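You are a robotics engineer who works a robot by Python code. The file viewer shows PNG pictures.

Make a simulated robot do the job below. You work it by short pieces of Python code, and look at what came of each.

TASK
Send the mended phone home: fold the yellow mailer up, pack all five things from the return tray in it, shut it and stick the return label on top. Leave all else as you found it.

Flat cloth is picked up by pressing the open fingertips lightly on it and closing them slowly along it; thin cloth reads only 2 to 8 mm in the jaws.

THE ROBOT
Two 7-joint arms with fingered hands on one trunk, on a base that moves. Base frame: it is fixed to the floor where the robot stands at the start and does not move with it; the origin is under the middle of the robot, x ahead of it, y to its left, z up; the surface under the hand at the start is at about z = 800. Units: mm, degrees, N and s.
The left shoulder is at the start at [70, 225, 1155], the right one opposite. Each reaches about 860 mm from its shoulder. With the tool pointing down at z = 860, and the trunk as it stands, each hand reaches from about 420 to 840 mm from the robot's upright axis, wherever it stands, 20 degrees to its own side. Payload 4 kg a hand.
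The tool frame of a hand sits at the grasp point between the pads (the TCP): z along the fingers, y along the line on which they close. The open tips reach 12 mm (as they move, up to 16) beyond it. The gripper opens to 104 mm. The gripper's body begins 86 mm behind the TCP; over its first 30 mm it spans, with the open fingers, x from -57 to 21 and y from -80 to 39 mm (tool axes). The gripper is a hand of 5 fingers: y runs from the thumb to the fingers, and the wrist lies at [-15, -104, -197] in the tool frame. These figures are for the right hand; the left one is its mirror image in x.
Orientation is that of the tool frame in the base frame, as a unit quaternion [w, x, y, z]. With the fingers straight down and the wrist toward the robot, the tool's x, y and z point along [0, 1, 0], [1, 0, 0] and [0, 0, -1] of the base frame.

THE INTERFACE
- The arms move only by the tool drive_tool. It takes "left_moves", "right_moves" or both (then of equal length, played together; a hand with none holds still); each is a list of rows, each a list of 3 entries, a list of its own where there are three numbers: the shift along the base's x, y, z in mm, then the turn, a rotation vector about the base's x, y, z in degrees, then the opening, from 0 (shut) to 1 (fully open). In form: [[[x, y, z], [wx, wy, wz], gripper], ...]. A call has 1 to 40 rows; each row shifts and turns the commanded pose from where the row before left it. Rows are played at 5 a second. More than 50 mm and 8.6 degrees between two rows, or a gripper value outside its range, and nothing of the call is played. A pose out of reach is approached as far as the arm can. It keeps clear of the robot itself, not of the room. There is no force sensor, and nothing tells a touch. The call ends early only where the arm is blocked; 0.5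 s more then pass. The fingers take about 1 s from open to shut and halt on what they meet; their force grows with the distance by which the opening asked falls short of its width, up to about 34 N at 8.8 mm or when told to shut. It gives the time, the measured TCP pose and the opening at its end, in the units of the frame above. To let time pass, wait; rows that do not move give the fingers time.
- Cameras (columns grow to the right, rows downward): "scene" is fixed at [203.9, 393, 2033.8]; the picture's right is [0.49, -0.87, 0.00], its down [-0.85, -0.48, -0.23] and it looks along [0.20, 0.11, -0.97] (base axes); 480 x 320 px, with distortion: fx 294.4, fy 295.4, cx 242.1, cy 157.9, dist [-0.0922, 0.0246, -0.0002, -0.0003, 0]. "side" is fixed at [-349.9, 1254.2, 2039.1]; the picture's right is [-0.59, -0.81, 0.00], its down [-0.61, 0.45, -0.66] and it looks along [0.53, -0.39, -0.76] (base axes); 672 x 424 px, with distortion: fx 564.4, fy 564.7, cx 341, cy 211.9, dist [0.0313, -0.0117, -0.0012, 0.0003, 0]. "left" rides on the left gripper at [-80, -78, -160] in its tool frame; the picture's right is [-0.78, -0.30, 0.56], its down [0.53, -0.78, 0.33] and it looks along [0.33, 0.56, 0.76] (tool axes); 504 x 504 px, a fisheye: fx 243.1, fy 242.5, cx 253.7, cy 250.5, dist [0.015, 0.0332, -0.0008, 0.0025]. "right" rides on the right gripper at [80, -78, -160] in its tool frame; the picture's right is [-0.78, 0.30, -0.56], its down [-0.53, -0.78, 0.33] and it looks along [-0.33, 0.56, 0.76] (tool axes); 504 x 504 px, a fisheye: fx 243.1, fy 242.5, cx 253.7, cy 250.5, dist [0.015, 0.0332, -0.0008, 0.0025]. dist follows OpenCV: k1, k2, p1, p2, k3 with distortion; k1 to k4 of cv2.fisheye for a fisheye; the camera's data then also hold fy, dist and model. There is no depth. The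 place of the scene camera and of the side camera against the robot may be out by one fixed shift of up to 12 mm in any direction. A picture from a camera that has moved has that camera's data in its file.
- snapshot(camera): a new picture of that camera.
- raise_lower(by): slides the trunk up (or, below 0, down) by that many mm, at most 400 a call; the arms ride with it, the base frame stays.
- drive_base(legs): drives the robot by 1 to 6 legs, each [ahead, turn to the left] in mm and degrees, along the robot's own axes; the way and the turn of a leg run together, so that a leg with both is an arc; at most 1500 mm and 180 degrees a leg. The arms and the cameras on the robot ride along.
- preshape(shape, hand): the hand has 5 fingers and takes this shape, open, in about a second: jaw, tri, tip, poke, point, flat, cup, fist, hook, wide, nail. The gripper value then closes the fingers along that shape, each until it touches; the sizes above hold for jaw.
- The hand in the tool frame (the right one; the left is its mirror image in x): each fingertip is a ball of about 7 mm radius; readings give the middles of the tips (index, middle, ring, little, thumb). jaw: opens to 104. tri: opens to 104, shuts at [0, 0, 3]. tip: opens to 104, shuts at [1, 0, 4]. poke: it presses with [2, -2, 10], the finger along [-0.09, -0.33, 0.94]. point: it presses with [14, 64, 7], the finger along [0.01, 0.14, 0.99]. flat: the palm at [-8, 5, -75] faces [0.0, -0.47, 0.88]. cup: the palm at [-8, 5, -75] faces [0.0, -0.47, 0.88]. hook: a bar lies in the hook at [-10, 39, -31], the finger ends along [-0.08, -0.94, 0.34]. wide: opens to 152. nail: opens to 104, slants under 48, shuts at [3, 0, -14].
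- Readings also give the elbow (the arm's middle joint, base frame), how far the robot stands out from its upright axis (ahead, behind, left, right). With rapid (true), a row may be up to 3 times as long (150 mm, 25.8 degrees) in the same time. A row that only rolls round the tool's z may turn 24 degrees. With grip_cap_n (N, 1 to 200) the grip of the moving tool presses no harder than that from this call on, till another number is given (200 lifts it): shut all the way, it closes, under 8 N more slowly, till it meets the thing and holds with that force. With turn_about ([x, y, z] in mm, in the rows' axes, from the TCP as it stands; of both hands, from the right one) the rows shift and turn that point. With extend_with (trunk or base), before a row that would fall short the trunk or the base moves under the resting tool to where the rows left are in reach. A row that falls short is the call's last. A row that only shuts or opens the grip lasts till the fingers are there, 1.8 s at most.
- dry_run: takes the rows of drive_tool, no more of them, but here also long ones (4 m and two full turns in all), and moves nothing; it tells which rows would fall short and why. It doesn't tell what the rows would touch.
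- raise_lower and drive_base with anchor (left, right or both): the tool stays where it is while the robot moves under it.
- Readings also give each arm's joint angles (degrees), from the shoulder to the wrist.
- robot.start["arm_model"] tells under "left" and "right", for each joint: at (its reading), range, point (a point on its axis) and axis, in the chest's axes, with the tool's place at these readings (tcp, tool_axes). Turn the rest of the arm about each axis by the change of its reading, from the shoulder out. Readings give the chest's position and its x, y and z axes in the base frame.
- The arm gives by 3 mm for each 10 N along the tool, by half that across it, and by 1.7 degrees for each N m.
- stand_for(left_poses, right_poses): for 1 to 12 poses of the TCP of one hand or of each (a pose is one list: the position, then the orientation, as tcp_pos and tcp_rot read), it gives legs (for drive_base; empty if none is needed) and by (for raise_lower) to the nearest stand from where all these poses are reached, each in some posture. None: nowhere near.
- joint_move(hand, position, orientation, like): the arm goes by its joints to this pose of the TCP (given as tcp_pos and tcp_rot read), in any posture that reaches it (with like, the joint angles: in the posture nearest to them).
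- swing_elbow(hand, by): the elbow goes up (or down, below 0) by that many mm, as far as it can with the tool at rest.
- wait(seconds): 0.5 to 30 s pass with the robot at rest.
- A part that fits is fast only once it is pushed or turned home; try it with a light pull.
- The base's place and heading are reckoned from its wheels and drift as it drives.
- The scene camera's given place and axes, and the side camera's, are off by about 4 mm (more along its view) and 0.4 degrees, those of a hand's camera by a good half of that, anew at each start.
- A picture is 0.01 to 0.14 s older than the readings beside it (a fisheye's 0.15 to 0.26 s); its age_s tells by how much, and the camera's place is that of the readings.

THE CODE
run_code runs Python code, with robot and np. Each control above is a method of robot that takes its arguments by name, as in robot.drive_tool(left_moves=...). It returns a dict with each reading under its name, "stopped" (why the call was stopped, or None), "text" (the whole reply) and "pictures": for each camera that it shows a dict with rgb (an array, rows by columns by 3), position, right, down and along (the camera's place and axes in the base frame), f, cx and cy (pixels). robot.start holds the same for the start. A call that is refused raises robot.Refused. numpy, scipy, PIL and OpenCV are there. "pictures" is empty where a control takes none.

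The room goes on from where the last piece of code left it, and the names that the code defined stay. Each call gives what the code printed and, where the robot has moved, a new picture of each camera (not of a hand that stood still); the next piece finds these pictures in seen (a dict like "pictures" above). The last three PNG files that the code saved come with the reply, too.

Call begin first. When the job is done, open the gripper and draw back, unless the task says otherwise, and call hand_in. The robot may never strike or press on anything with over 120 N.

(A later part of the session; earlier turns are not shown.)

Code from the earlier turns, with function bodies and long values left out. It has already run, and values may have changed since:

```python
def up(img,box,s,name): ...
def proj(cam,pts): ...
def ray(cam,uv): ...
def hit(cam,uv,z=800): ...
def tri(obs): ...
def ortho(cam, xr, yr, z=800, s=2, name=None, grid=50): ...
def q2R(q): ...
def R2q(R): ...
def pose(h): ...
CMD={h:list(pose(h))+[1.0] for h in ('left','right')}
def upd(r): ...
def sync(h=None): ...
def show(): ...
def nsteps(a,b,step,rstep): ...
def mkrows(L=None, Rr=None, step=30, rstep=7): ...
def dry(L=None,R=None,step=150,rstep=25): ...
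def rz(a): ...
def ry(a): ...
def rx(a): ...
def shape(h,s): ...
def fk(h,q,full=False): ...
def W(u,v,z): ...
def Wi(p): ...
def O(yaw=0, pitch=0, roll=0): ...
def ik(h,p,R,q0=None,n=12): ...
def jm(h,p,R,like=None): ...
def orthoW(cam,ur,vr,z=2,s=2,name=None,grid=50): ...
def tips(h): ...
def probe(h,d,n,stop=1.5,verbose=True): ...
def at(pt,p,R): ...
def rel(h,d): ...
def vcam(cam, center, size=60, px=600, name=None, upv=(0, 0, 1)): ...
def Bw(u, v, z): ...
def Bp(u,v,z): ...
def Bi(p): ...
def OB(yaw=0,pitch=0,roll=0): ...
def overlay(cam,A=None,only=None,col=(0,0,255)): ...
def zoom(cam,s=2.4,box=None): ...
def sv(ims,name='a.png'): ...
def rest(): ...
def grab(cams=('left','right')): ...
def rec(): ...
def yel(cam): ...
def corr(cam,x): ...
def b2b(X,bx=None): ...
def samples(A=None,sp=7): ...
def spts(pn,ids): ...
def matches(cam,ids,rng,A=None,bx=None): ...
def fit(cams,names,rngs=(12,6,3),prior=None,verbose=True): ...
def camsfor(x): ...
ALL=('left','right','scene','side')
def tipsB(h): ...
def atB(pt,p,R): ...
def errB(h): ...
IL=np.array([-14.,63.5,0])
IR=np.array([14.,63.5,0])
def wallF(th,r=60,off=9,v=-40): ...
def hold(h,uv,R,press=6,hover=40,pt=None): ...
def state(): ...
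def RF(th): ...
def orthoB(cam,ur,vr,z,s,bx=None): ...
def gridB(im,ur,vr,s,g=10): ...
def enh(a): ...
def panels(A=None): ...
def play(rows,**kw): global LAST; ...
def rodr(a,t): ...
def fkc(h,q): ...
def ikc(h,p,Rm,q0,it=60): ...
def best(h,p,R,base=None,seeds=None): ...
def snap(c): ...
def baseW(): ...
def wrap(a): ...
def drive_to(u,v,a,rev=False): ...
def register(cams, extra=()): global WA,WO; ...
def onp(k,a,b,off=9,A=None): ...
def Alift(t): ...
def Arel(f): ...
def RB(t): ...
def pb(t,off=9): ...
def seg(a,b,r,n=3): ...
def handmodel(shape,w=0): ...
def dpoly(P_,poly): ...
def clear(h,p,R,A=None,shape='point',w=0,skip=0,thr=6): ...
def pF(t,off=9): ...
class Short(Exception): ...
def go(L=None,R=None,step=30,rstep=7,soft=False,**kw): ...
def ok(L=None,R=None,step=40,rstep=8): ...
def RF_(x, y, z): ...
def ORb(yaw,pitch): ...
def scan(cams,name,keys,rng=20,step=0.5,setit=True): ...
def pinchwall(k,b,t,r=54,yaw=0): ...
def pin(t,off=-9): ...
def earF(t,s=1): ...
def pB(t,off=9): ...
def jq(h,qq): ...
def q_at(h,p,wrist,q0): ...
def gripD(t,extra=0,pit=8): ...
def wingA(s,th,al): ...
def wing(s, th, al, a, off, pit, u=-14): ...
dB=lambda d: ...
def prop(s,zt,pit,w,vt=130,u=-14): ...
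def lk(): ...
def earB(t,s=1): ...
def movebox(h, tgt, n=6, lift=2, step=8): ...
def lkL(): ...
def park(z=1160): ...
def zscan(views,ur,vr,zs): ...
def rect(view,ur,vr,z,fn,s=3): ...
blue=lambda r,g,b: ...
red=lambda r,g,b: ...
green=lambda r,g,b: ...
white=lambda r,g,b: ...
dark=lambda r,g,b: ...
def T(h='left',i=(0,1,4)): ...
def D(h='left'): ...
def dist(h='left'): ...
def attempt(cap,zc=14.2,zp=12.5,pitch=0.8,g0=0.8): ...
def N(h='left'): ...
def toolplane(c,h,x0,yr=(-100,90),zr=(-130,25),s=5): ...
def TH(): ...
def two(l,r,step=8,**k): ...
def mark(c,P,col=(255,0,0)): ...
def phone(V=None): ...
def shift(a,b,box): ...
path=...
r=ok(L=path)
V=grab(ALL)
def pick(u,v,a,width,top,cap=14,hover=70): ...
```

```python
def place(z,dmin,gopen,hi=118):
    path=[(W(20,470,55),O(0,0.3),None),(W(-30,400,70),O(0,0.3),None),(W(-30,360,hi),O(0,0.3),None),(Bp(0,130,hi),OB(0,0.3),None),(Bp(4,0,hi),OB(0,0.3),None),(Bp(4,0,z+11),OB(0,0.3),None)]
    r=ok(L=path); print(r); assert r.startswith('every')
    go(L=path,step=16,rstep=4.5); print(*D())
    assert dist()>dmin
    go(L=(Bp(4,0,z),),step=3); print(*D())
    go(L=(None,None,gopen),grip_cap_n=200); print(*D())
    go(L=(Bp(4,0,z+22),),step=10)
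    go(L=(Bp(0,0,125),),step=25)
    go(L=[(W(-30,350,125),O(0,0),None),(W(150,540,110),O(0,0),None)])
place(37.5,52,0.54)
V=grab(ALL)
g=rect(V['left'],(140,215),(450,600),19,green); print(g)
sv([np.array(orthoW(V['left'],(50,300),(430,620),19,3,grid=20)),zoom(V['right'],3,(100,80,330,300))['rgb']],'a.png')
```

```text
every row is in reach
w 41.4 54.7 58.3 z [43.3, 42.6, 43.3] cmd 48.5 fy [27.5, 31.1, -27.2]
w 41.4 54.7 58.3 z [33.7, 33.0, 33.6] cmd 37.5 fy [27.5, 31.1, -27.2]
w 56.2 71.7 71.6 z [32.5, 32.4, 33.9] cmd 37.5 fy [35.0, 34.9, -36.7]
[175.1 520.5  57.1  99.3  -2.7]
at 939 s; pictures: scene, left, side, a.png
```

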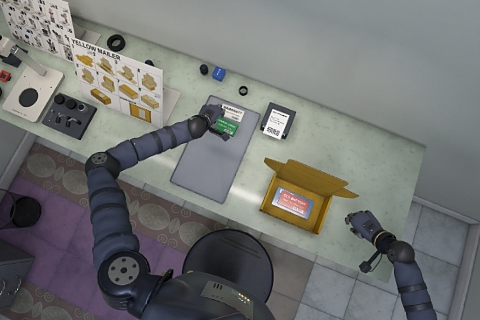

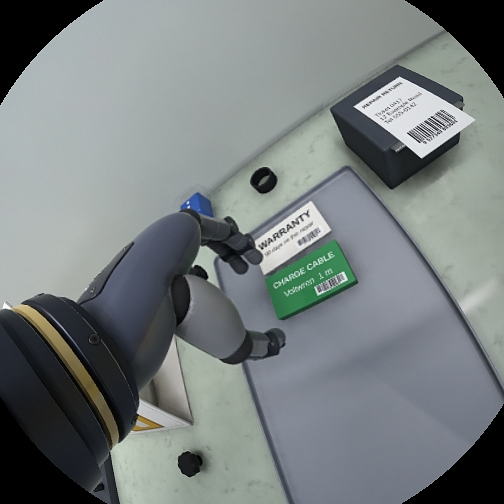

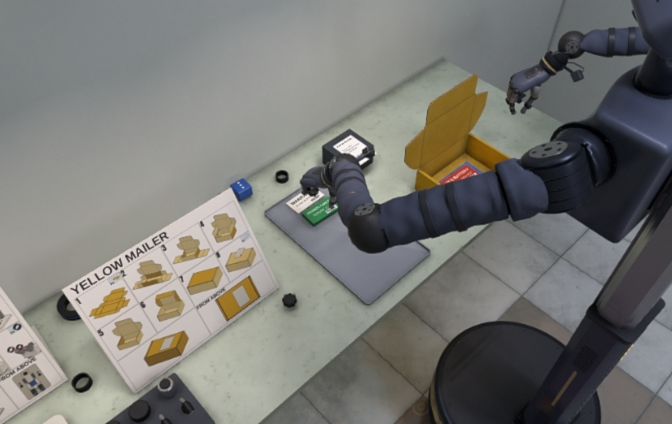

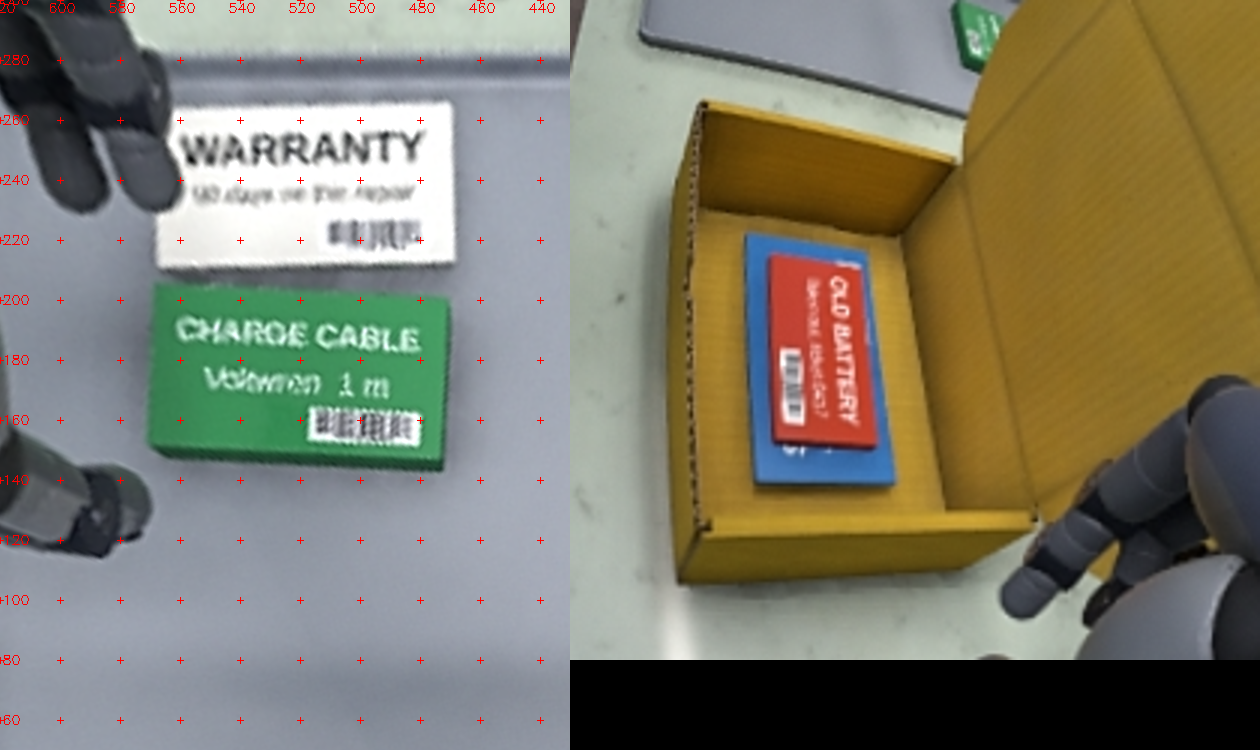

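```python
u,v=176,520.5
go(L=[(W(u,v,70),O(-2.7,0.3),0.58),(W(u,v,35),None,None)],grip_cap_n=200)
go(L=(W(u,v,18.3),),step=5); print(*D(),T())
go(L=(None,None,0.0),grip_cap_n=10); print(*D())
upd(robot.wait(seconds=1.5)); print(*D())
c0=snap('left')
go(L=(W(u,v,34),),step=4); print(*D())
upd(robot.wait(seconds=2)); print(*D())
c1=snap('left')
sv([zoom(c,3,(160,190,410,400))['rgb'] for c in (c0,c1)],'a.png')
```

```text
w 59.1 75.5 75.2 z [12.0, 12.0, 13.1] cmd 18.3 fy [36.7, 36.4, -38.8] [[212.5, 511.3, 12.0], [213.1, 528.9, 12.0], [137.5, 524.5, 13.1]]
w 50.5 66.0 66.5 z [12.6, 12.2, 13.1] cmd 18.3 fy [32.7, 33.2, -33.3]
w 48.4 65.8 65.6 z [12.3, 13.0, 13.1] cmd 18.3 fy [32.5, 32.3, -33.3]
w 48.4 65.8 65.6 z [27.0, 27.7, 27.9] cmd 34.0 fy [32.5, 32.3, -33.3]
w 48.4 65.8 65.6 z [26.9, 27.6, 27.8] cmd 34.0 fy [32.5, 32.3, -33.3]
at 947 s; pictures: scene, left, side, a.png
```

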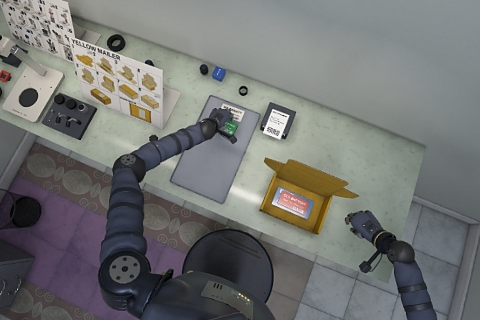

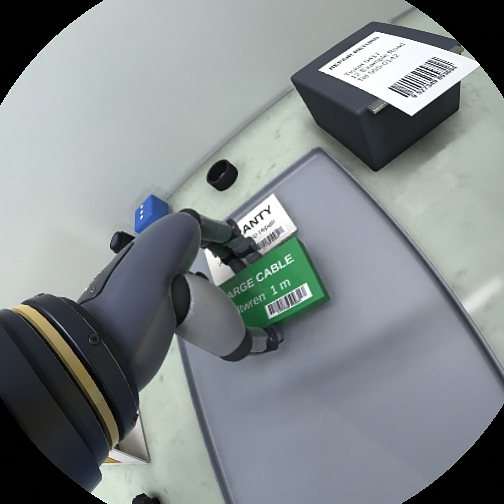

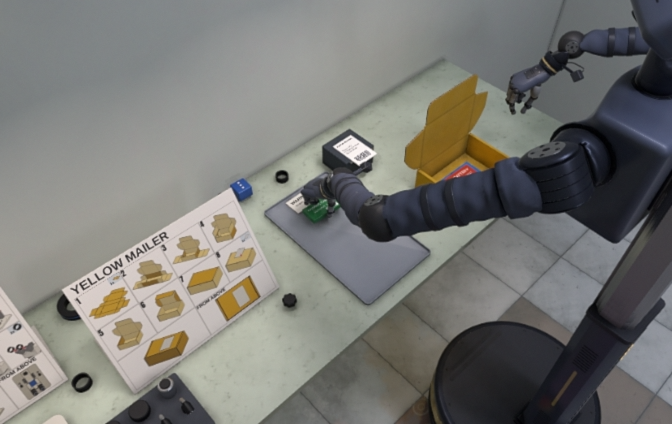

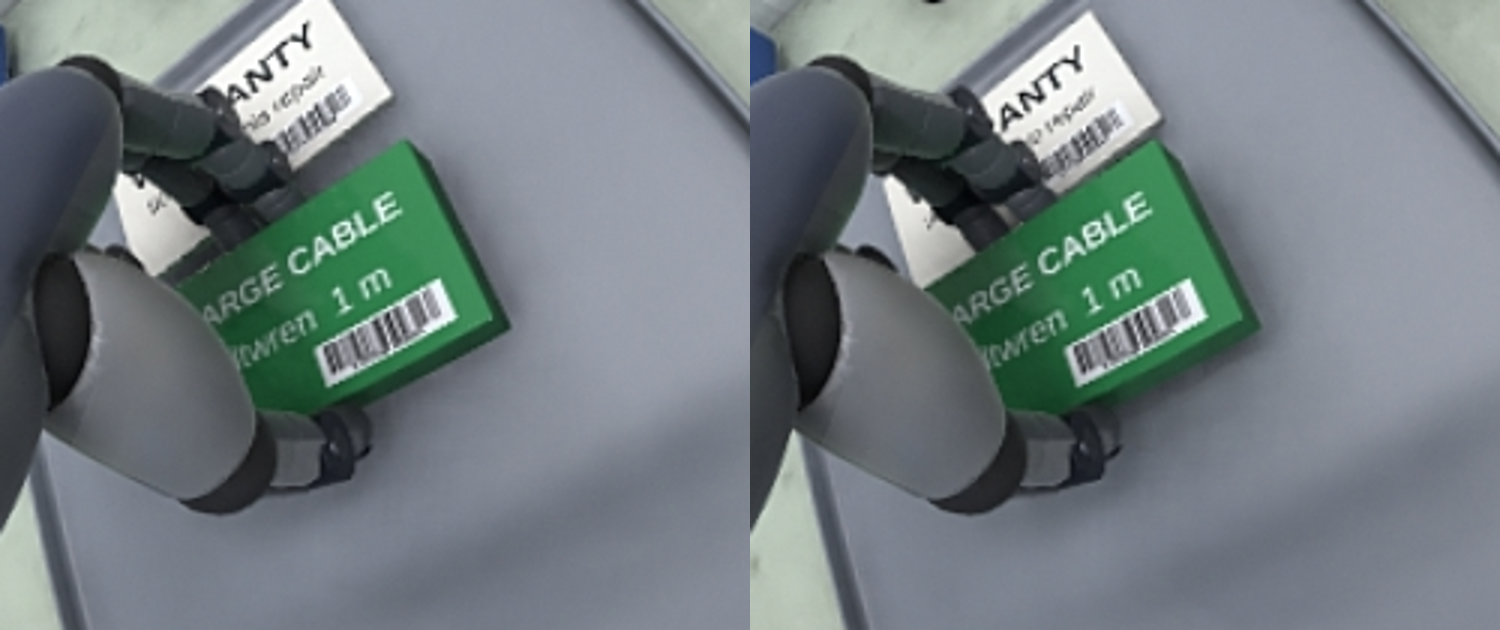

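```python
go(L=(W(120,500,45),O(0,0.3),None),step=14)
place(39.5,58,0.6)
go(L=(W(190,560,100),O(0,0),None))
V=grab(ALL)
g=rect(V['left'],(200,281),(450,600),6.5,white); print(g)
sv([np.array(orthoW(V['left'],(150,320),(430,620),6.5,4,grid=20)),zoom(V['right'],3,(100,80,330,300))['rgb']],'a.png')
```

```text
every row is in reach
w 48.9 65.0 65.7 z [44.2, 44.4, 45.1] cmd 50.5 fy [31.7, 32.4, -33.3]
w 48.6 64.6 65.7 z [34.4, 34.2, 34.9] cmd 39.5 fy [31.3, 32.4, -33.3]
w 62.6 77.4 78.3 z [32.6, 32.4, 33.3] cmd 39.5 fy [37.4, 38.3, -40.0]
[249.4 519.6  55.2 103.4   1.2]
at 966 s; pictures: scene, left, side, a.png
```

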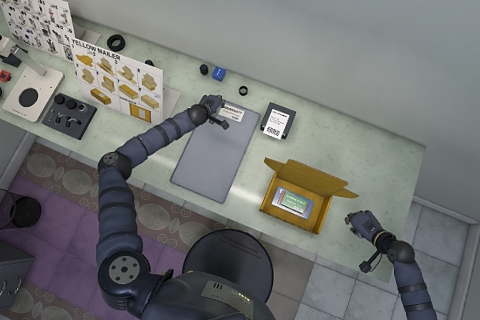

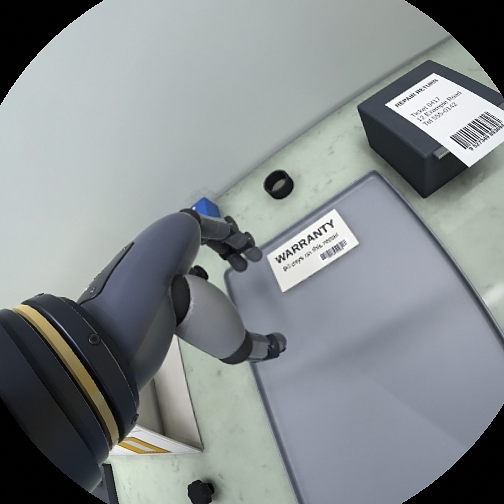

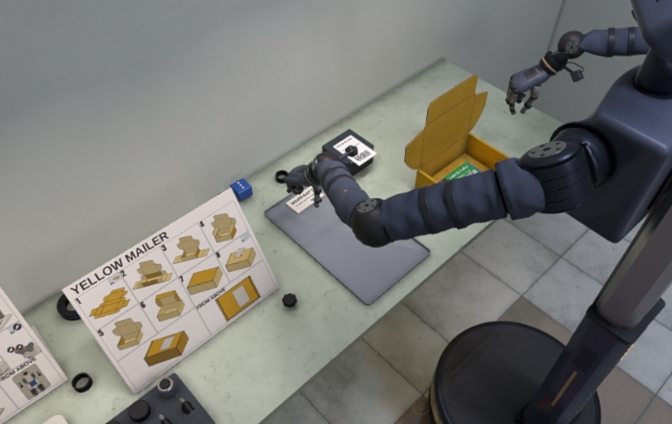

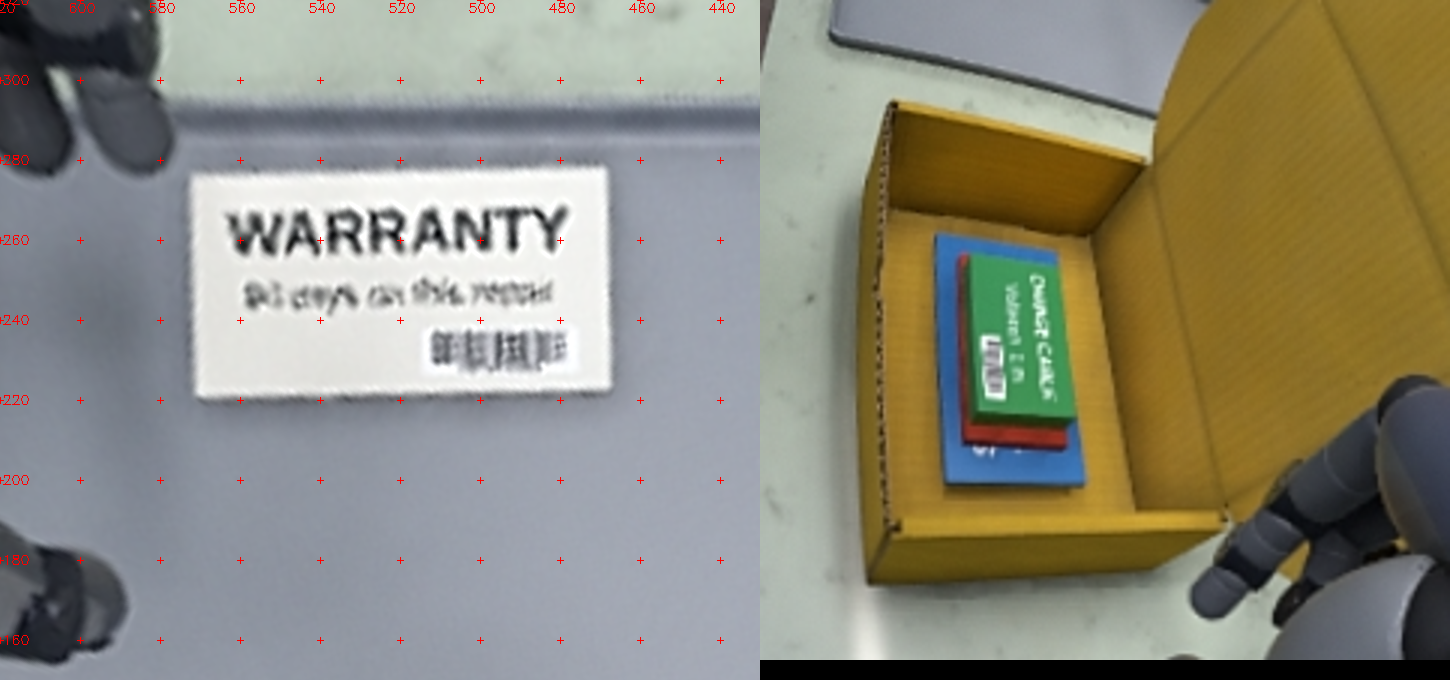

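```python
u,v,a=246.5,520,1.2
g=(63-15.5)/104
P=[(W(u-15,v,50),O(a,0.3),g),(W(u,v,26),None,None),(W(u,v,15.5),None,None)]
print(ok(L=P))
go(L=P[:2],grip_cap_n=200,step=15); print(*D(),T())
go(L=(W(u,v,19),),step=4); print(*D(),T())
go(L=(W(u,v,15.5),),step=4); print(*D(),T())
c0=snap('left'); show()
sv([zoom(c0,4,(170,190,380,380))['rgb']],'a.png')
```

```text
every row is in reach
w 47.8 62.6 62.2 z [20.1, 20.4, 20.9] cmd 26.0 fy [30.7, 30.3, -31.9] [[276.9, 511.5, 20.1], [276.2, 529.8, 20.4], [214.2, 519.7, 20.9]]
w 47.8 62.6 60.5 z [14.6, 15.3, 14.6] cmd 19.0 fy [30.7, 28.6, -31.9] [[279.9, 510.9, 14.6], [277.5, 529.0, 15.3], [217.2, 519.1, 14.6]]
w 47.8 62.6 60.9 z [15.0, 17.0, 14.9] cmd 15.5 fy [30.7, 29.0, -31.9] [[279.0, 510.7, 15.0], [277.0, 528.9, 17.0], [216.2, 519.0, 14.9]]
left [627.5 659.7 818.5] err [ 1.6 -0.5  3. ] rot err 0.9 w 47.8 tri J [ 55.  15. -74.  19.  62. -23.  15.] elb [ 255.  638. 1173.]
right [405.3  51.3 991.5] err [-0.7 -0.1  1.5] rot err 0.5 w 13.1 tip J [ 27.  76. -49. 110.  92. -43. -36.] elb [ 120. -208. 1275.]
t 969.7 base [-54.6, 315.7, 5.3] chest [-57.5, 317.2, 1351.0]
at 970 s; pictures: scene, left, side, a.png
```

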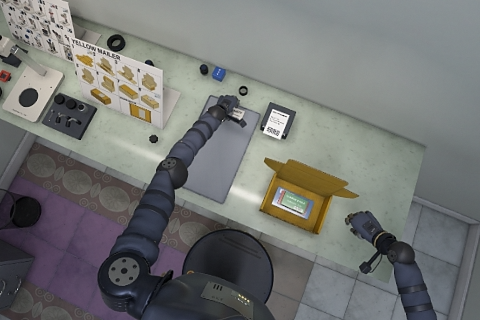

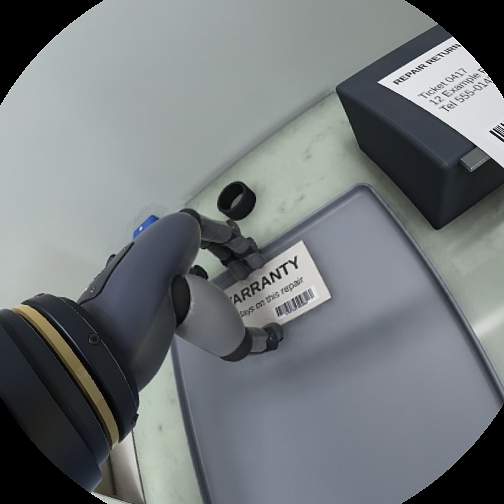

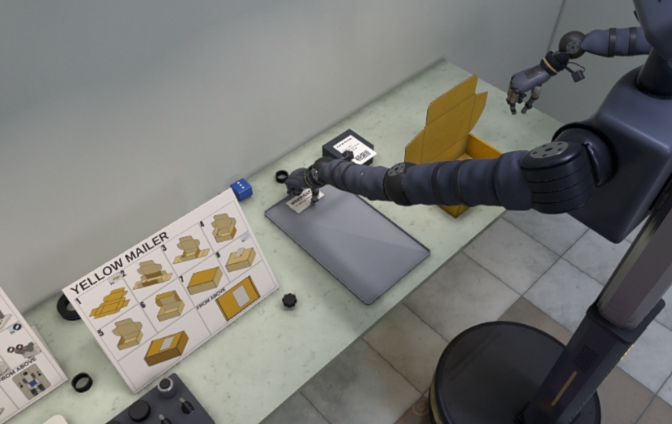

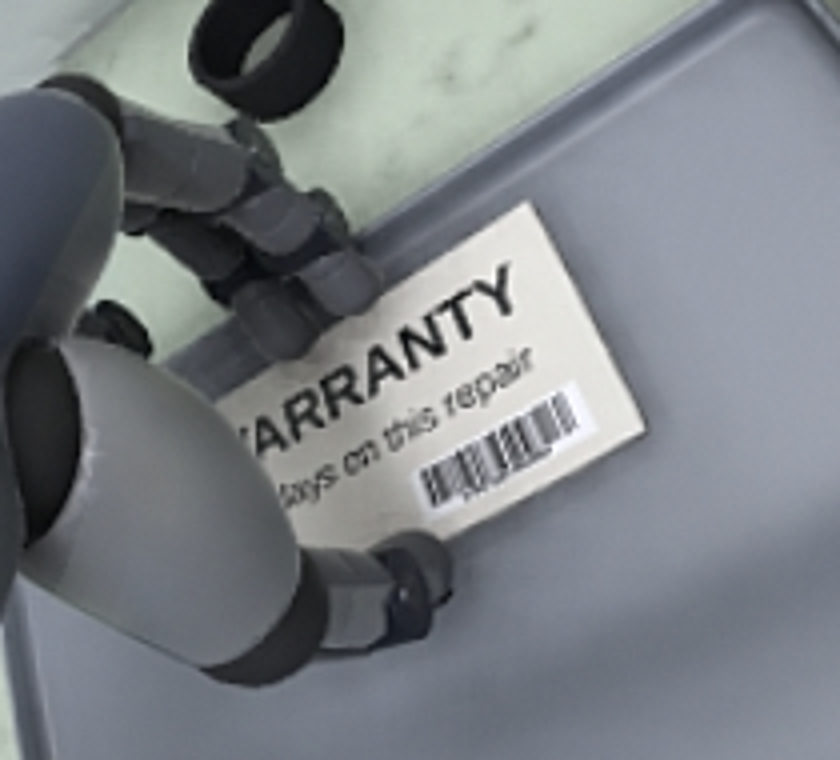

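```python
go(L=(W(u,v,16.5),))
go(L=(None,None,0.0),grip_cap_n=10); print(*D())
upd(robot.wait(seconds=1.5)); print(*D())
c0=snap('left')
go(L=(W(u-4,v,34),),step=4); print(*D())
upd(robot.wait(seconds=1.5)); print(*D())
c1=snap('left')
sv([zoom(c,4,(170,190,380,380))['rgb'] for c in (c0,c1)],'a.png')
```

```text
w 37.3 53.0 50.8 z [16.8, 17.6, 16.9] cmd 16.5 fy [25.0, 22.8, -28.0]
w 30.2 54.1 38.8 z [15.3, 16.7, 16.6] cmd 16.5 fy [25.5, 10.2, -28.6]
w 22.8 50.7 23.5 z [26.6, 30.0, 28.0] cmd 34.0 fy [27.1, -0.1, -23.6]
w 22.8 50.7 23.5 z [26.4, 29.8, 27.8] cmd 34.0 fy [27.1, -0.1, -23.6]
at 976 s; pictures: scene, left, side, a.png
```

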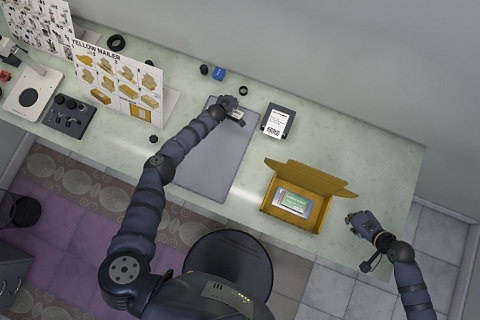

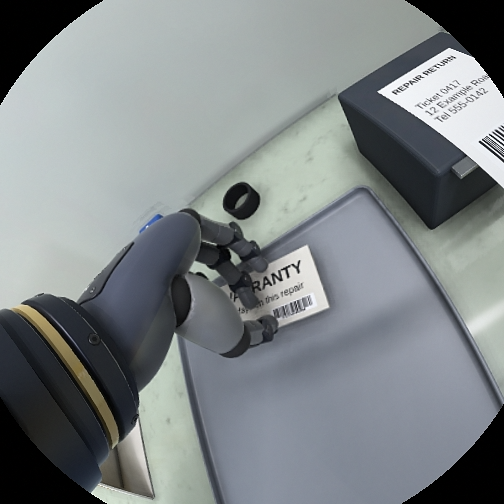

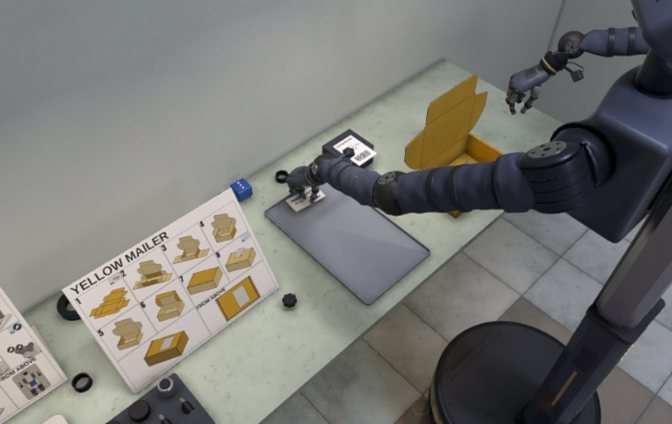

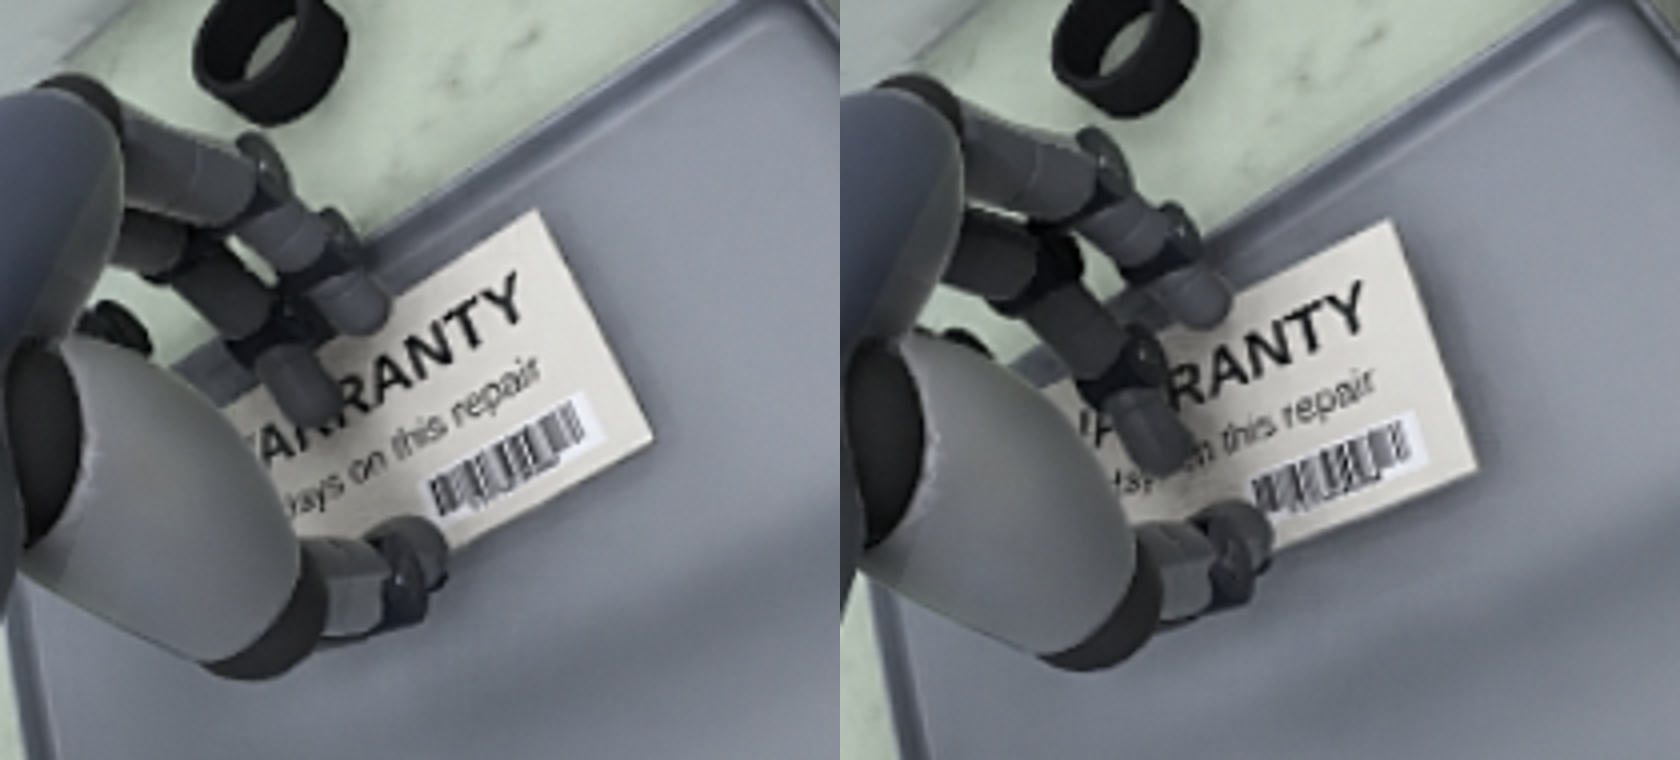

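```python
go(L=[(W(215,520,38),O(1.2,0.3),None),(W(20,490,38),O(6,0.3),None)],step=14); print(*D())
upd(robot.wait(seconds=2)); print(*D())
c2=snap('left')
sv([zoom(c,4,(170,190,380,380))['rgb'] for c in (c1,c2)],'a.png')
p,R=pose('left')
z2=zoom(c2,4,(170,190,380,380)); zt=tips('left')[0][2]-8
print([Wi(hit(z2,q,800+zt)).round(1) for q in ((550,221),(636,467))], Wi(p))
```

```text
w 22.8 50.7 23.5 z [32.3, 35.7, 33.7] cmd 38.0 fy [27.1, -0.1, -23.6]
w 22.8 50.7 23.5 z [31.8, 35.3, 33.4] cmd 38.0 fy [27.1, -0.1, -23.6]
[array([ 45.2, 440. ,  23.8]), array([ -8.2, 441.1,  23.8])] [ 21.5 490.6  36.3]
at 982 s; pictures: scene, left, side, a.png
```

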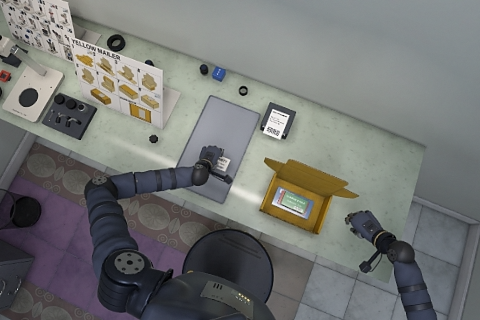

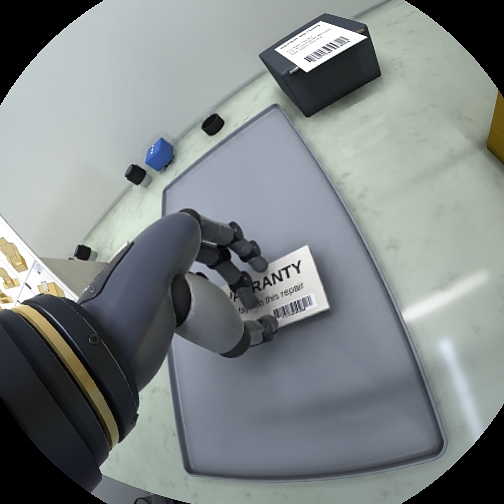

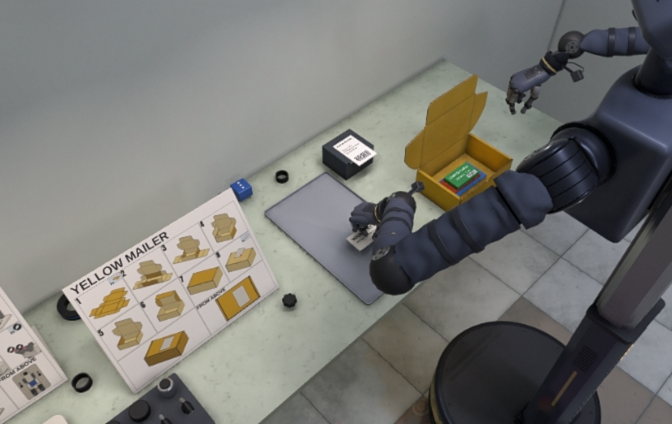

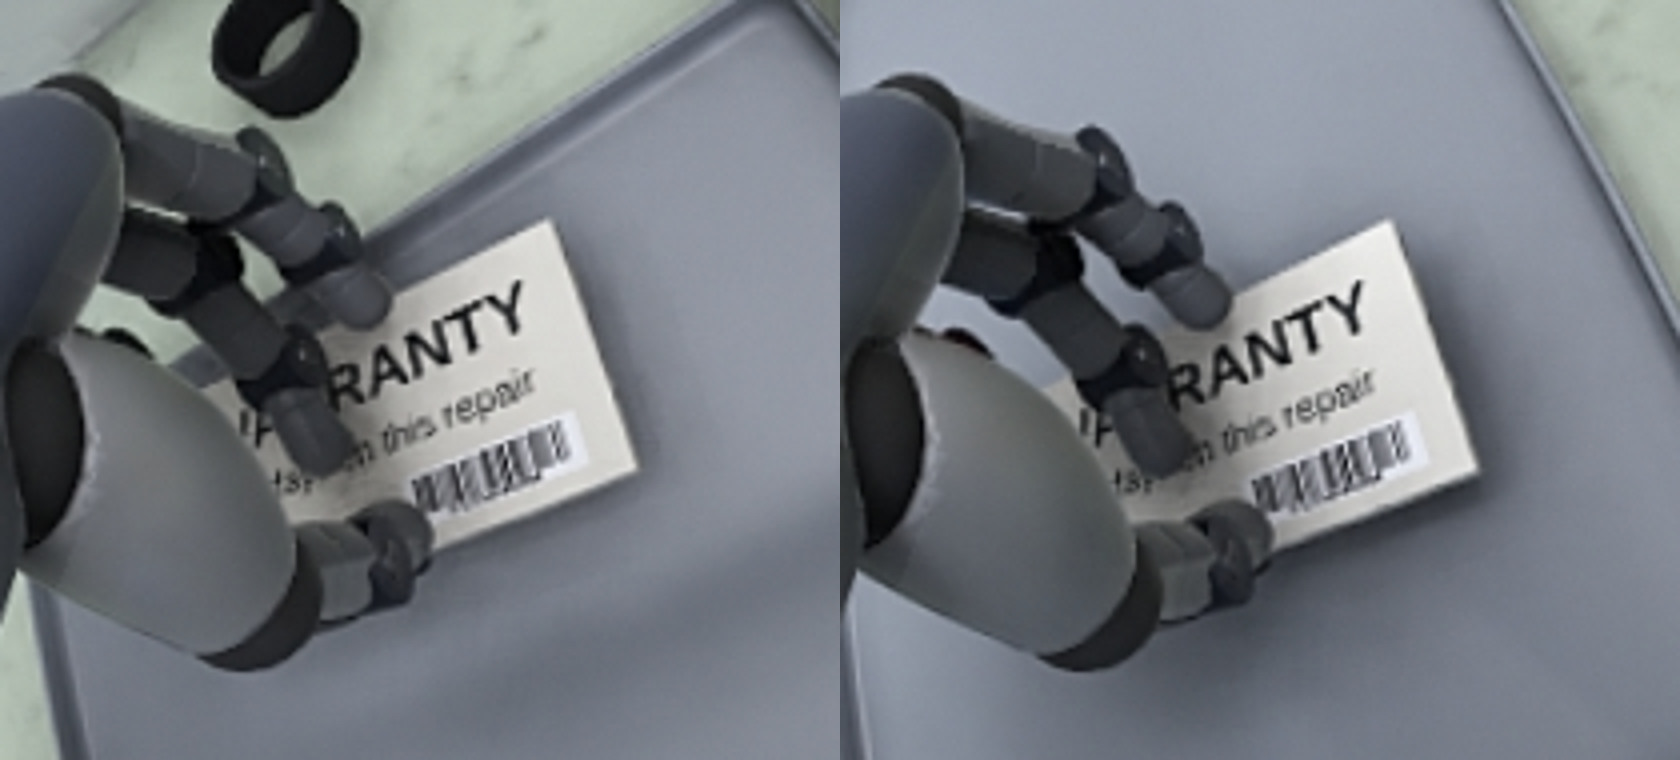

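```python
hi=118
path=[(W(-30,400,70),O(6,0.3),None),(W(-30,360,hi),O(6,0.3),None),(Bp(0,130,hi),OB(7,0.3),None),(Bp(7,-2,hi),OB(7,0.3),None),(Bp(7,-2,68),OB(7,0.3),None)]
r=ok(L=path); print(r); assert r.startswith('every')
go(L=path,step=16,rstep=4.5); print(*D())
go(L=(Bp(7,-2,59.5),),step=3); print(*D())
go(L=(None,None,0.52),grip_cap_n=200); print(*D())
go(L=(Bp(7,-2,85),),step=8)
go(L=(Bp(-10,20,170),OB(0,10),None),step=25)
V=grab(ALL)
sv([zoom(V['left'],1.6)['rgb'],zoom(V['right'],3,(100,80,330,300))['rgb']],'a.png')
```

```text
every row is in reach
w 22.7 50.7 23.5 z [59.3, 62.8, 60.9] cmd 68.0 fy [27.1, -0.1, -23.6]
w 22.7 50.7 23.5 z [53.7, 57.1, 55.1] cmd 59.5 fy [27.1, -0.1, -23.6]
w 56.1 69.6 71.6 z [53.9, 53.5, 54.3] cmd 59.5 fy [34.0, 36.0, -35.6]
at 994 s; pictures: scene, left, side, a.png
```

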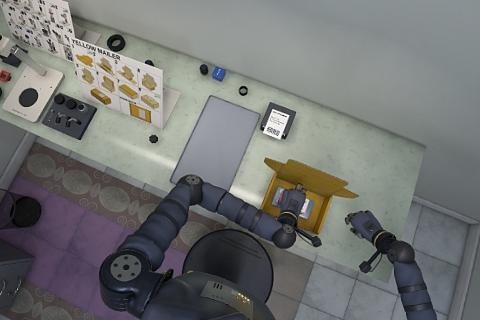

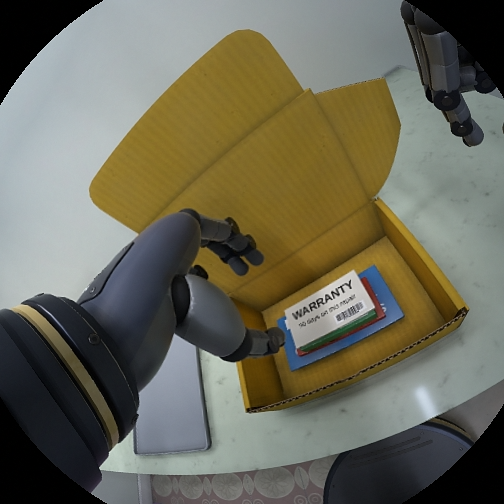

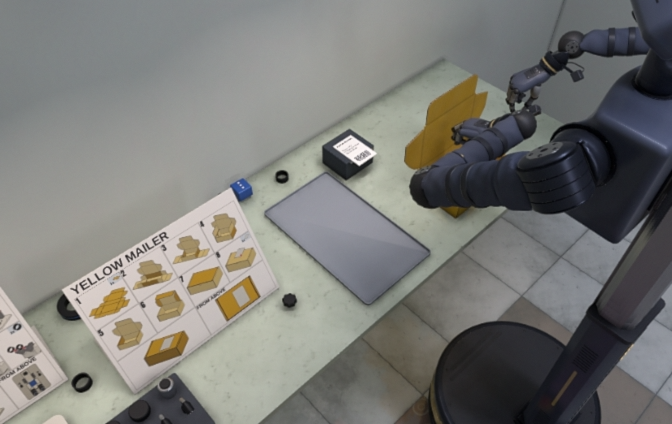

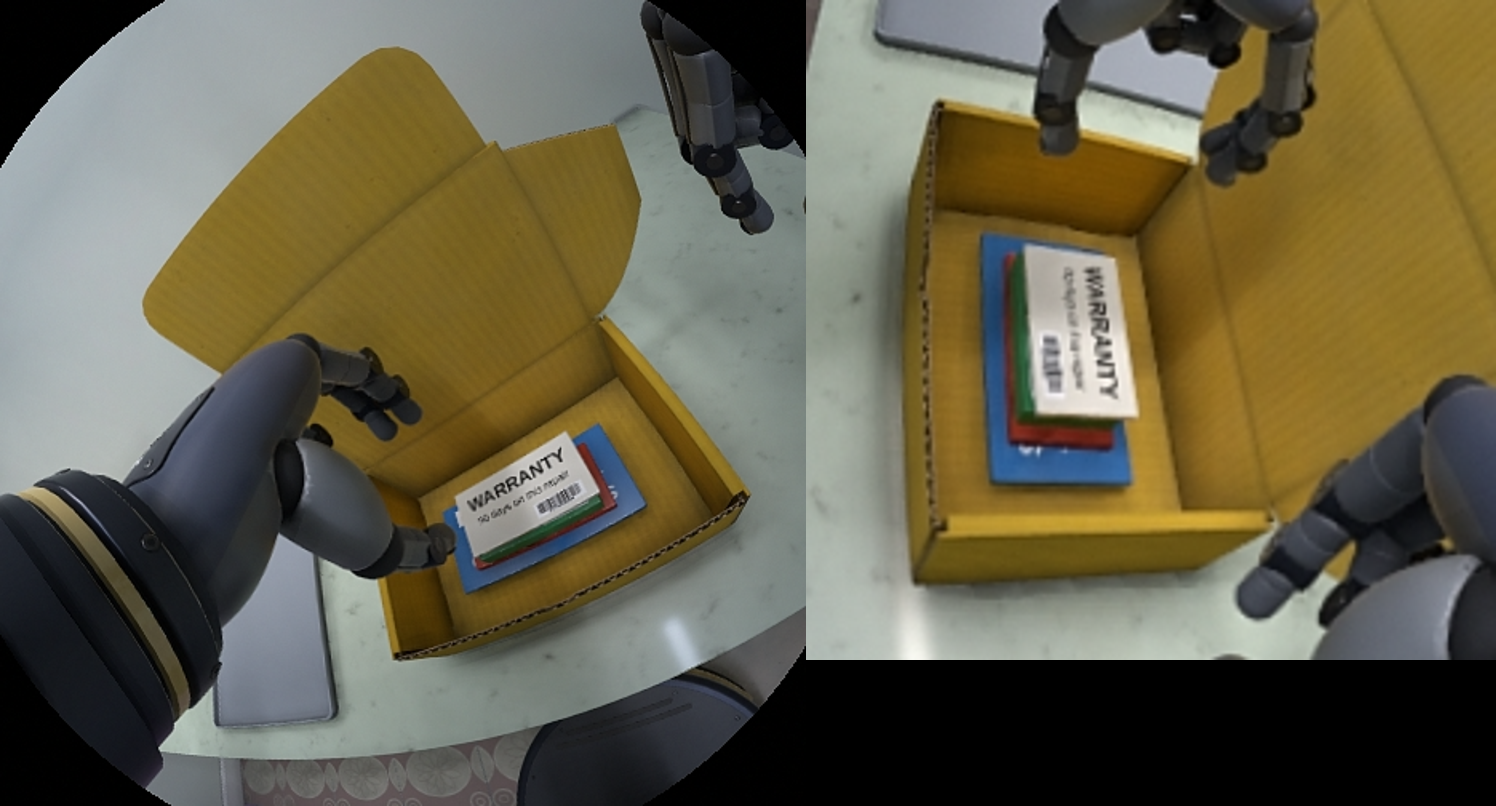

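```python
def poses():
    P={}
    R=OB(30,70); P['Tsup']=('right',atB(IR,onp('lid',122,-80,-9),R),R)
    R=OB(-35,15)
    for ph in (0,110): P['Tpush%d'%ph]=('left',atB(IL,onp('tuck',58,20,9,{'tuck':ph}),R),R)
    R=OB(55,15); P['Dhold']=('right',atB(IR,(0,-10,54),R),R)
    R=OB(-72,42)
    for ph in (-15,60,130): P['Dpush%d'%ph]=('left',atB(IL,onp('DL',52,62,9,{'DL':ph}),R),R)
    R=OB(-15,25); P['wedge']=('left',Bp(-60,10,150),R)
    R=OB(-15,10); P['wedge2']=('left',Bp(-65,10,85),R)
    R=OB(80,35); P['back']=('right',atB(IR,(92,-60,45),R),R)
    return P
for base in ((-500,132,0,1350),(-530,132,0,1290),(-560,132,0,1270)):
    print(base)
    for k,(h,p,R) in poses().items():
        b=best(h,p,R,base); b=[x for x in b if x[1][5]<0] or b
        x=max(b,key=lambda t:t[0]); print('  ',k,round(x[0]),x[1].round(0).tolist(),x[2].round(0).tolist(),'wrist',Wi(p+R.apply([0,-104,-197])).round(0).tolist())
```

```text
(-500, 132, 0, 1350)
   Tsup 16 [33.0, 38.0, -90.0, 78.0, -104.0, -63.0, 156.0] [-280.0, -279.0, 321.0] wrist [-152.0, -80.0, 112.0]
   Tpush0 27 [40.0, 38.0, -50.0, 117.0, 35.0, -61.0, 26.0] [-247.0, 547.0, 351.0] wrist [-91.0, 286.0, 439.0]
   Tpush110 20 [20.0, 38.0, -46.0, 124.0, 22.0, -57.0, 26.0] [-323.0, 549.0, 303.0] wrist [-159.0, 287.0, 370.0]
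   Dhold 50 [41.0, 42.0, -89.0, 94.0, 17.0, -13.0, 35.0] [-262.0, -300.0, 355.0] wrist [-136.0, -59.0, 201.0]
   Dpush-15 29 [35.0, 19.0, -4.0, 31.0, 100.0, -84.0, -111.0] [-233.0, 463.0, 307.0] wrist [23.0, 538.0, 176.0]
   Dpush60 37 [17.0, 23.0, -6.0, 59.0, 106.0, -78.0, -101.0] [-320.0, 484.0, 265.0] wrist [-40.0, 525.0, 177.0]
   Dpush130 43 [15.0, 20.0, -10.0, 67.0, 104.0, -70.0, -98.0] [-333.0, 466.0, 254.0] wrist [-46.0, 464.0, 178.0]
   wedge 24 [-11.0, 12.0, -41.0, 120.0, -30.0, -50.0, 35.0] [-476.0, 411.0, 227.0] wrist [-254.0, 191.0, 285.0]
   wedge2 33 [-1.0, 14.0, -46.0, 111.0, -18.0, -61.0, 37.0] [-423.0, 423.0, 226.0] wrist [-220.0, 180.0, 261.0]
   back -13 [46.0, 8.0, -10.0, 2.0, 93.0, -76.0, -130.0] [-179.0, -133.0, 339.0] wrist [35.0, -178.0, 110.0]
(-530, 132, 0, 1290)
   Tsup 20 [36.0, 42.0, -84.0, 87.0, -101.0, -54.0, 152.0] [-306.0, -298.0, 281.0] wrist [-152.0, -80.0, 112.0]
   Tpush0 31 [53.0, 38.0, -54.0, 113.0, 45.0, -63.0, 27.0] [-238.0, 549.0, 339.0] wrist [-91.0, 286.0, 439.0]
   Tpush110 20 [34.0, 40.0, -49.0, 124.0, 31.0, -63.0, 29.0] [-301.0, 556.0, 280.0] wrist [-159.0, 287.0, 370.0]
   Dhold 44 [48.0, 45.0, -88.0, 100.0, 36.0, -18.0, 22.0] [-275.0, -311.0, 323.0] wrist [-136.0, -59.0, 201.0]
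   Dpush-15 32 [38.0, 21.0, -7.0, 39.0, 101.0, -83.0, -101.0] [-254.0, 472.0, 259.0] wrist [23.0, 538.0, 176.0]
   Dpush60 38 [22.0, 26.0, -8.0, 65.0, 106.0, -77.0, -92.0] [-332.0, 497.0, 219.0] wrist [-40.0, 525.0, 177.0]
   Dpush130 46 [19.0, 23.0, -12.0, 72.0, 104.0, -69.0, -88.0] [-341.0, 481.0, 208.0] wrist [-46.0, 464.0, 178.0]
   wedge 19 [1.0, 13.0, -43.0, 125.0, -22.0, -63.0, 34.0] [-441.0, 420.0, 166.0] wrist [-254.0, 191.0, 285.0]
   wedge2 28 [16.0, 21.0, -57.0, 116.0, -8.0, -73.0, 48.0] [-361.0, 461.0, 193.0] wrist [-220.0, 180.0, 261.0]
   back 6 [49.0, 8.0, -9.0, 8.0, 91.0, -78.0, -121.0] [-199.0, -139.0, 292.0] wrist [35.0, -178.0, 110.0]
(-560, 132, 0, 1270)
   Tsup 18 [39.0, 41.0, -83.0, 85.0, -99.0, -50.0, 154.0] [-322.0, -295.0, 269.0] wrist [-152.0, -80.0, 112.0]
   Tpush0 37 [58.0, 36.0, -54.0, 107.0, 49.0, -63.0, 24.0] [-250.0, 538.0, 333.0] wrist [-91.0, 286.0, 439.0]
   Tpush110 25 [41.0, 39.0, -50.0, 119.0, 36.0, -62.0, 28.0] [-306.0, 552.0, 277.0] wrist [-159.0, 287.0, 370.0]
   Dhold 47 [54.0, 43.0, -91.0, 97.0, 46.0, -17.0, 17.0] [-284.0, -305.0, 322.0] wrist [-136.0, -59.0, 201.0]
   Dpush-15 25 [47.0, 19.0, -6.0, 27.0, 98.0, -85.0, -104.0] [-247.0, 462.0, 273.0] wrist [23.0, 538.0, 176.0]
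   Dpush60 37 [28.0, 25.0, -9.0, 59.0, 105.0, -78.0, -91.0] [-332.0, 492.0, 213.0] wrist [-40.0, 525.0, 177.0]
   Dpush130 45 [25.0, 22.0, -13.0, 67.0, 104.0, -70.0, -87.0] [-341.0, 475.0, 200.0] wrist [-46.0, 464.0, 178.0]
   wedge 21 [8.0, 14.0, -43.0, 123.0, -16.0, -66.0, 34.0] [-429.0, 422.0, 152.0] wrist [-254.0, 191.0, 285.0]
   wedge2 30 [23.0, 21.0, -57.0, 114.0, -2.0, -75.0, 48.0] [-357.0, 461.0, 186.0] wrist [-220.0, 180.0, 261.0]
   back -11 [55.0, 8.0, -11.0, 2.0, 91.0, -78.0, -121.0] [-210.0, -133.0, 300.0] wrist [35.0, -178.0, 110.0]
at 994 s; pictures: none, as the robot has not moved
```

```python
base=(-540,132,0,1300)
for o in ((-55,0,90),(-45,0,80),(-40,10,70),(-30,20,60),(-20,35,50),(-60,0,100),(-35,0,90),(-30,10,80),(0,55,35),(15,65,20)):
    R=OB(*o); p=atB(IR,onp('lid',120,0,-9,{'lid':11}),R)
    b=best('right',p,R,base)
    print(o,[(round(x[0]),x[1].round(0).tolist()) for x in b if x[0]>5][:3],'wrist',Wi(p+R.apply([-15,-104,-197])).round(0).tolist(), clear('right',p,R,{'lid':11,'tuck':100},skip=0,thr=8))
```

```text
(-55, 0, 90) [(9, [-6.0, -14.0, -31.0, 89.0, 76.0, 33.0, -2.0])] wrist [-220.0, 159.0, 169.0] {'lid': (-1, [14, 64, 0]), 'tuck': (-3, [19, -2, -37])}
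(-45, 0, 80) [(30, [5.0, 7.0, -48.0, 101.0, 120.0, 45.0, -28.0]), (15, [-7.0, -8.0, -31.0, 101.0, -63.0, -27.0, 136.0])] wrist [-223.0, 112.0, 204.0] {'lid': (-1, [14, 64, 0]), 'tuck': (-6, [20, 6, -22])}
(-40, 10, 70) [(13, [-9.0, -10.0, -26.0, 104.0, -50.0, -23.0, 107.0]), (36, [9.0, 13.0, -52.0, 104.0, 126.0, 48.0, -41.0]), (21, [-5.0, -2.0, -33.0, 104.0, -54.0, -31.0, 120.0])] wrist [-221.0, 96.0, 209.0] {'lid': (-1, [14, 64, 0]), 'tuck': (-10, [9, 36, -67])}
(-30, 20, 60) [(20, [-7.0, -3.0, -26.0, 106.0, -34.0, -23.0, 84.0]), (32, [14.0, 21.0, -57.0, 106.0, 132.0, 47.0, -52.0]), (28, [-3.0, 5.0, -34.0, 106.0, -43.0, -30.0, 101.0])] wrist [-215.0, 65.0, 210.0] {'lid': (-1, [14, 64, 0]), 'tuck': (-9, [10, 45, -54])}
(-20, 35, 50) [(20, [-8.0, -3.0, -22.0, 103.0, -23.0, -11.0, 55.0]), (41, [12.0, 23.0, -54.0, 103.0, 122.0, 38.0, -59.0]), (32, [-2.0, 9.0, -34.0, 103.0, -53.0, -21.0, 98.0])] wrist [-208.0, 42.0, 188.0] {'lid': (-1, [14, 64, 0]), 'tuck': (-8, [10, 45, -54])}
(-60, 0, 100) [(14, [4.0, -9.0, -43.0, 77.0, 73.0, 53.0, 17.0]), (10, [1.0, -13.0, -37.0, 77.0, 65.0, 48.0, 20.0])] wrist [-210.0, 185.0, 136.0] {'lid': (-1, [14, 64, 0]), 'tuck': (3, [19, -2, -37])}
(-35, 0, 90) [(12, [-11.0, -11.0, -19.0, 98.0, 20.0, -2.0, 56.0]), (13, [-10.0, -10.0, -20.0, 98.0, -31.0, -2.0, 109.0]), (31, [0.0, 8.0, -39.0, 98.0, 104.0, 23.0, -8.0])] wrist [-214.0, 69.0, 169.0] {'lid': (-1, [14, 64, 0]), 'tuck': (-3, [20, 6, -22])}
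(-30, 10, 80) [(18, [-9.0, -5.0, -20.0, 101.0, 12.0, -6.0, 57.0]), (42, [7.0, 19.0, -48.0, 101.0, 114.0, 28.0, -20.0]), (22, [-7.0, -1.0, -24.0, 101.0, -27.0, -7.0, 99.0])] wrist [-208.0, 45.0, 175.0] {'lid': (-1, [14, 64, 0]), 'tuck': (1, [6, 27, -80])}
(0, 55, 35) [(33, [-1.0, 10.0, -27.0, 93.0, 9.0, 8.0, 18.0]), (29, [20.0, 30.0, -63.0, 93.0, -91.0, -34.0, 143.0]), (16, [-6.0, -7.0, -9.0, 93.0, 107.0, -20.0, -95.0])] wrist [-180.0, -3.0, 144.0] {'lid': (-1, [14, 64, 0]), 'tuck': (-5, [6, 27, -80])}
(15, 65, 20) [(38, [5.0, 15.0, -33.0, 86.0, 15.0, 21.0, 8.0]), (28, [-0.0, 5.0, -19.0, 86.0, -27.0, 22.0, 41.0]), (12, [-3.0, -11.0, -2.0, 86.0, 114.0, -34.0, -115.0])] wrist [-162.0, -17.0, 121.0] {'lid': (-1, [14, 64, 0]), 'tuck': (2, [6, 27, -80])}
at 994 s; pictures: none, as the robot has not moved
```

```python
go(L=(Bp(-40,60,250),OB(-20,10),0.3),R=(Bp(-40,-190,300),OB(50,10),None))
print(ok(L=(RF_(420,160,1160),ORb(-50,10)),R=(RF_(420,-160,1160),ORb(50,10))))
park(); show()
V=grab(ALL); fit([V[c] for c in ALL],['u','v','a','lid','tuck','DL','DR'])
drive_to(-540,132,0,rev=True)
V=grab(ALL)
register([V['left'],V['right']]); print(baseW())
sv([overlay(zoom(V['left'],1.6)),overlay(zoom(V['right'],1.6))],'a.png')
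```

```text
every row is in reach
left [ 349.8  513.6 1158.3] err [ 1.  -0.2 -1.7] rot err 0.1 w 30.6 tri J [ 74.  73. -77. 135.  74. -46.  16.] elb [  75.  867. 1331.]
right [ 377.3  197.5 1163.2] err [-1.1  2.3  3.2] rot err 0.1 w 13.1 tip J [ 42.  67. -39. 136.  73. -59.  11.] elb [ 168. -187. 1260.]
t 998.4 base [-54.6, 315.7, 5.3] chest [-56.6, 318.8, 1355.1]
{'u': -23.5, 'v': 131.4, 'a': -0.6, 'lid': 2.5, 'tuck': 1.7, 'DL': 1.3, 'DR': -1.7} n [416, 323, 474, 190] med 0.50
[[0, 63.369660722737365], [-146.07593133626798, 0], [0, -61.697785025941016]]
(np.float64(-546.4380153987854), np.float64(134.26777542475398), 0.22812430320364374)
{'u': -27.1, 'v': 134.9, 'a': -0.0} n [358, 345] med 0.52
WO [441.6 117.6 800. ] WA 7.529787418320065
(np.float64(-542.8823987839332), np.float64(135.8004199551882), -0.3297874183200644)
at 1006 s; pictures: scene, right, left, side, a.png
```

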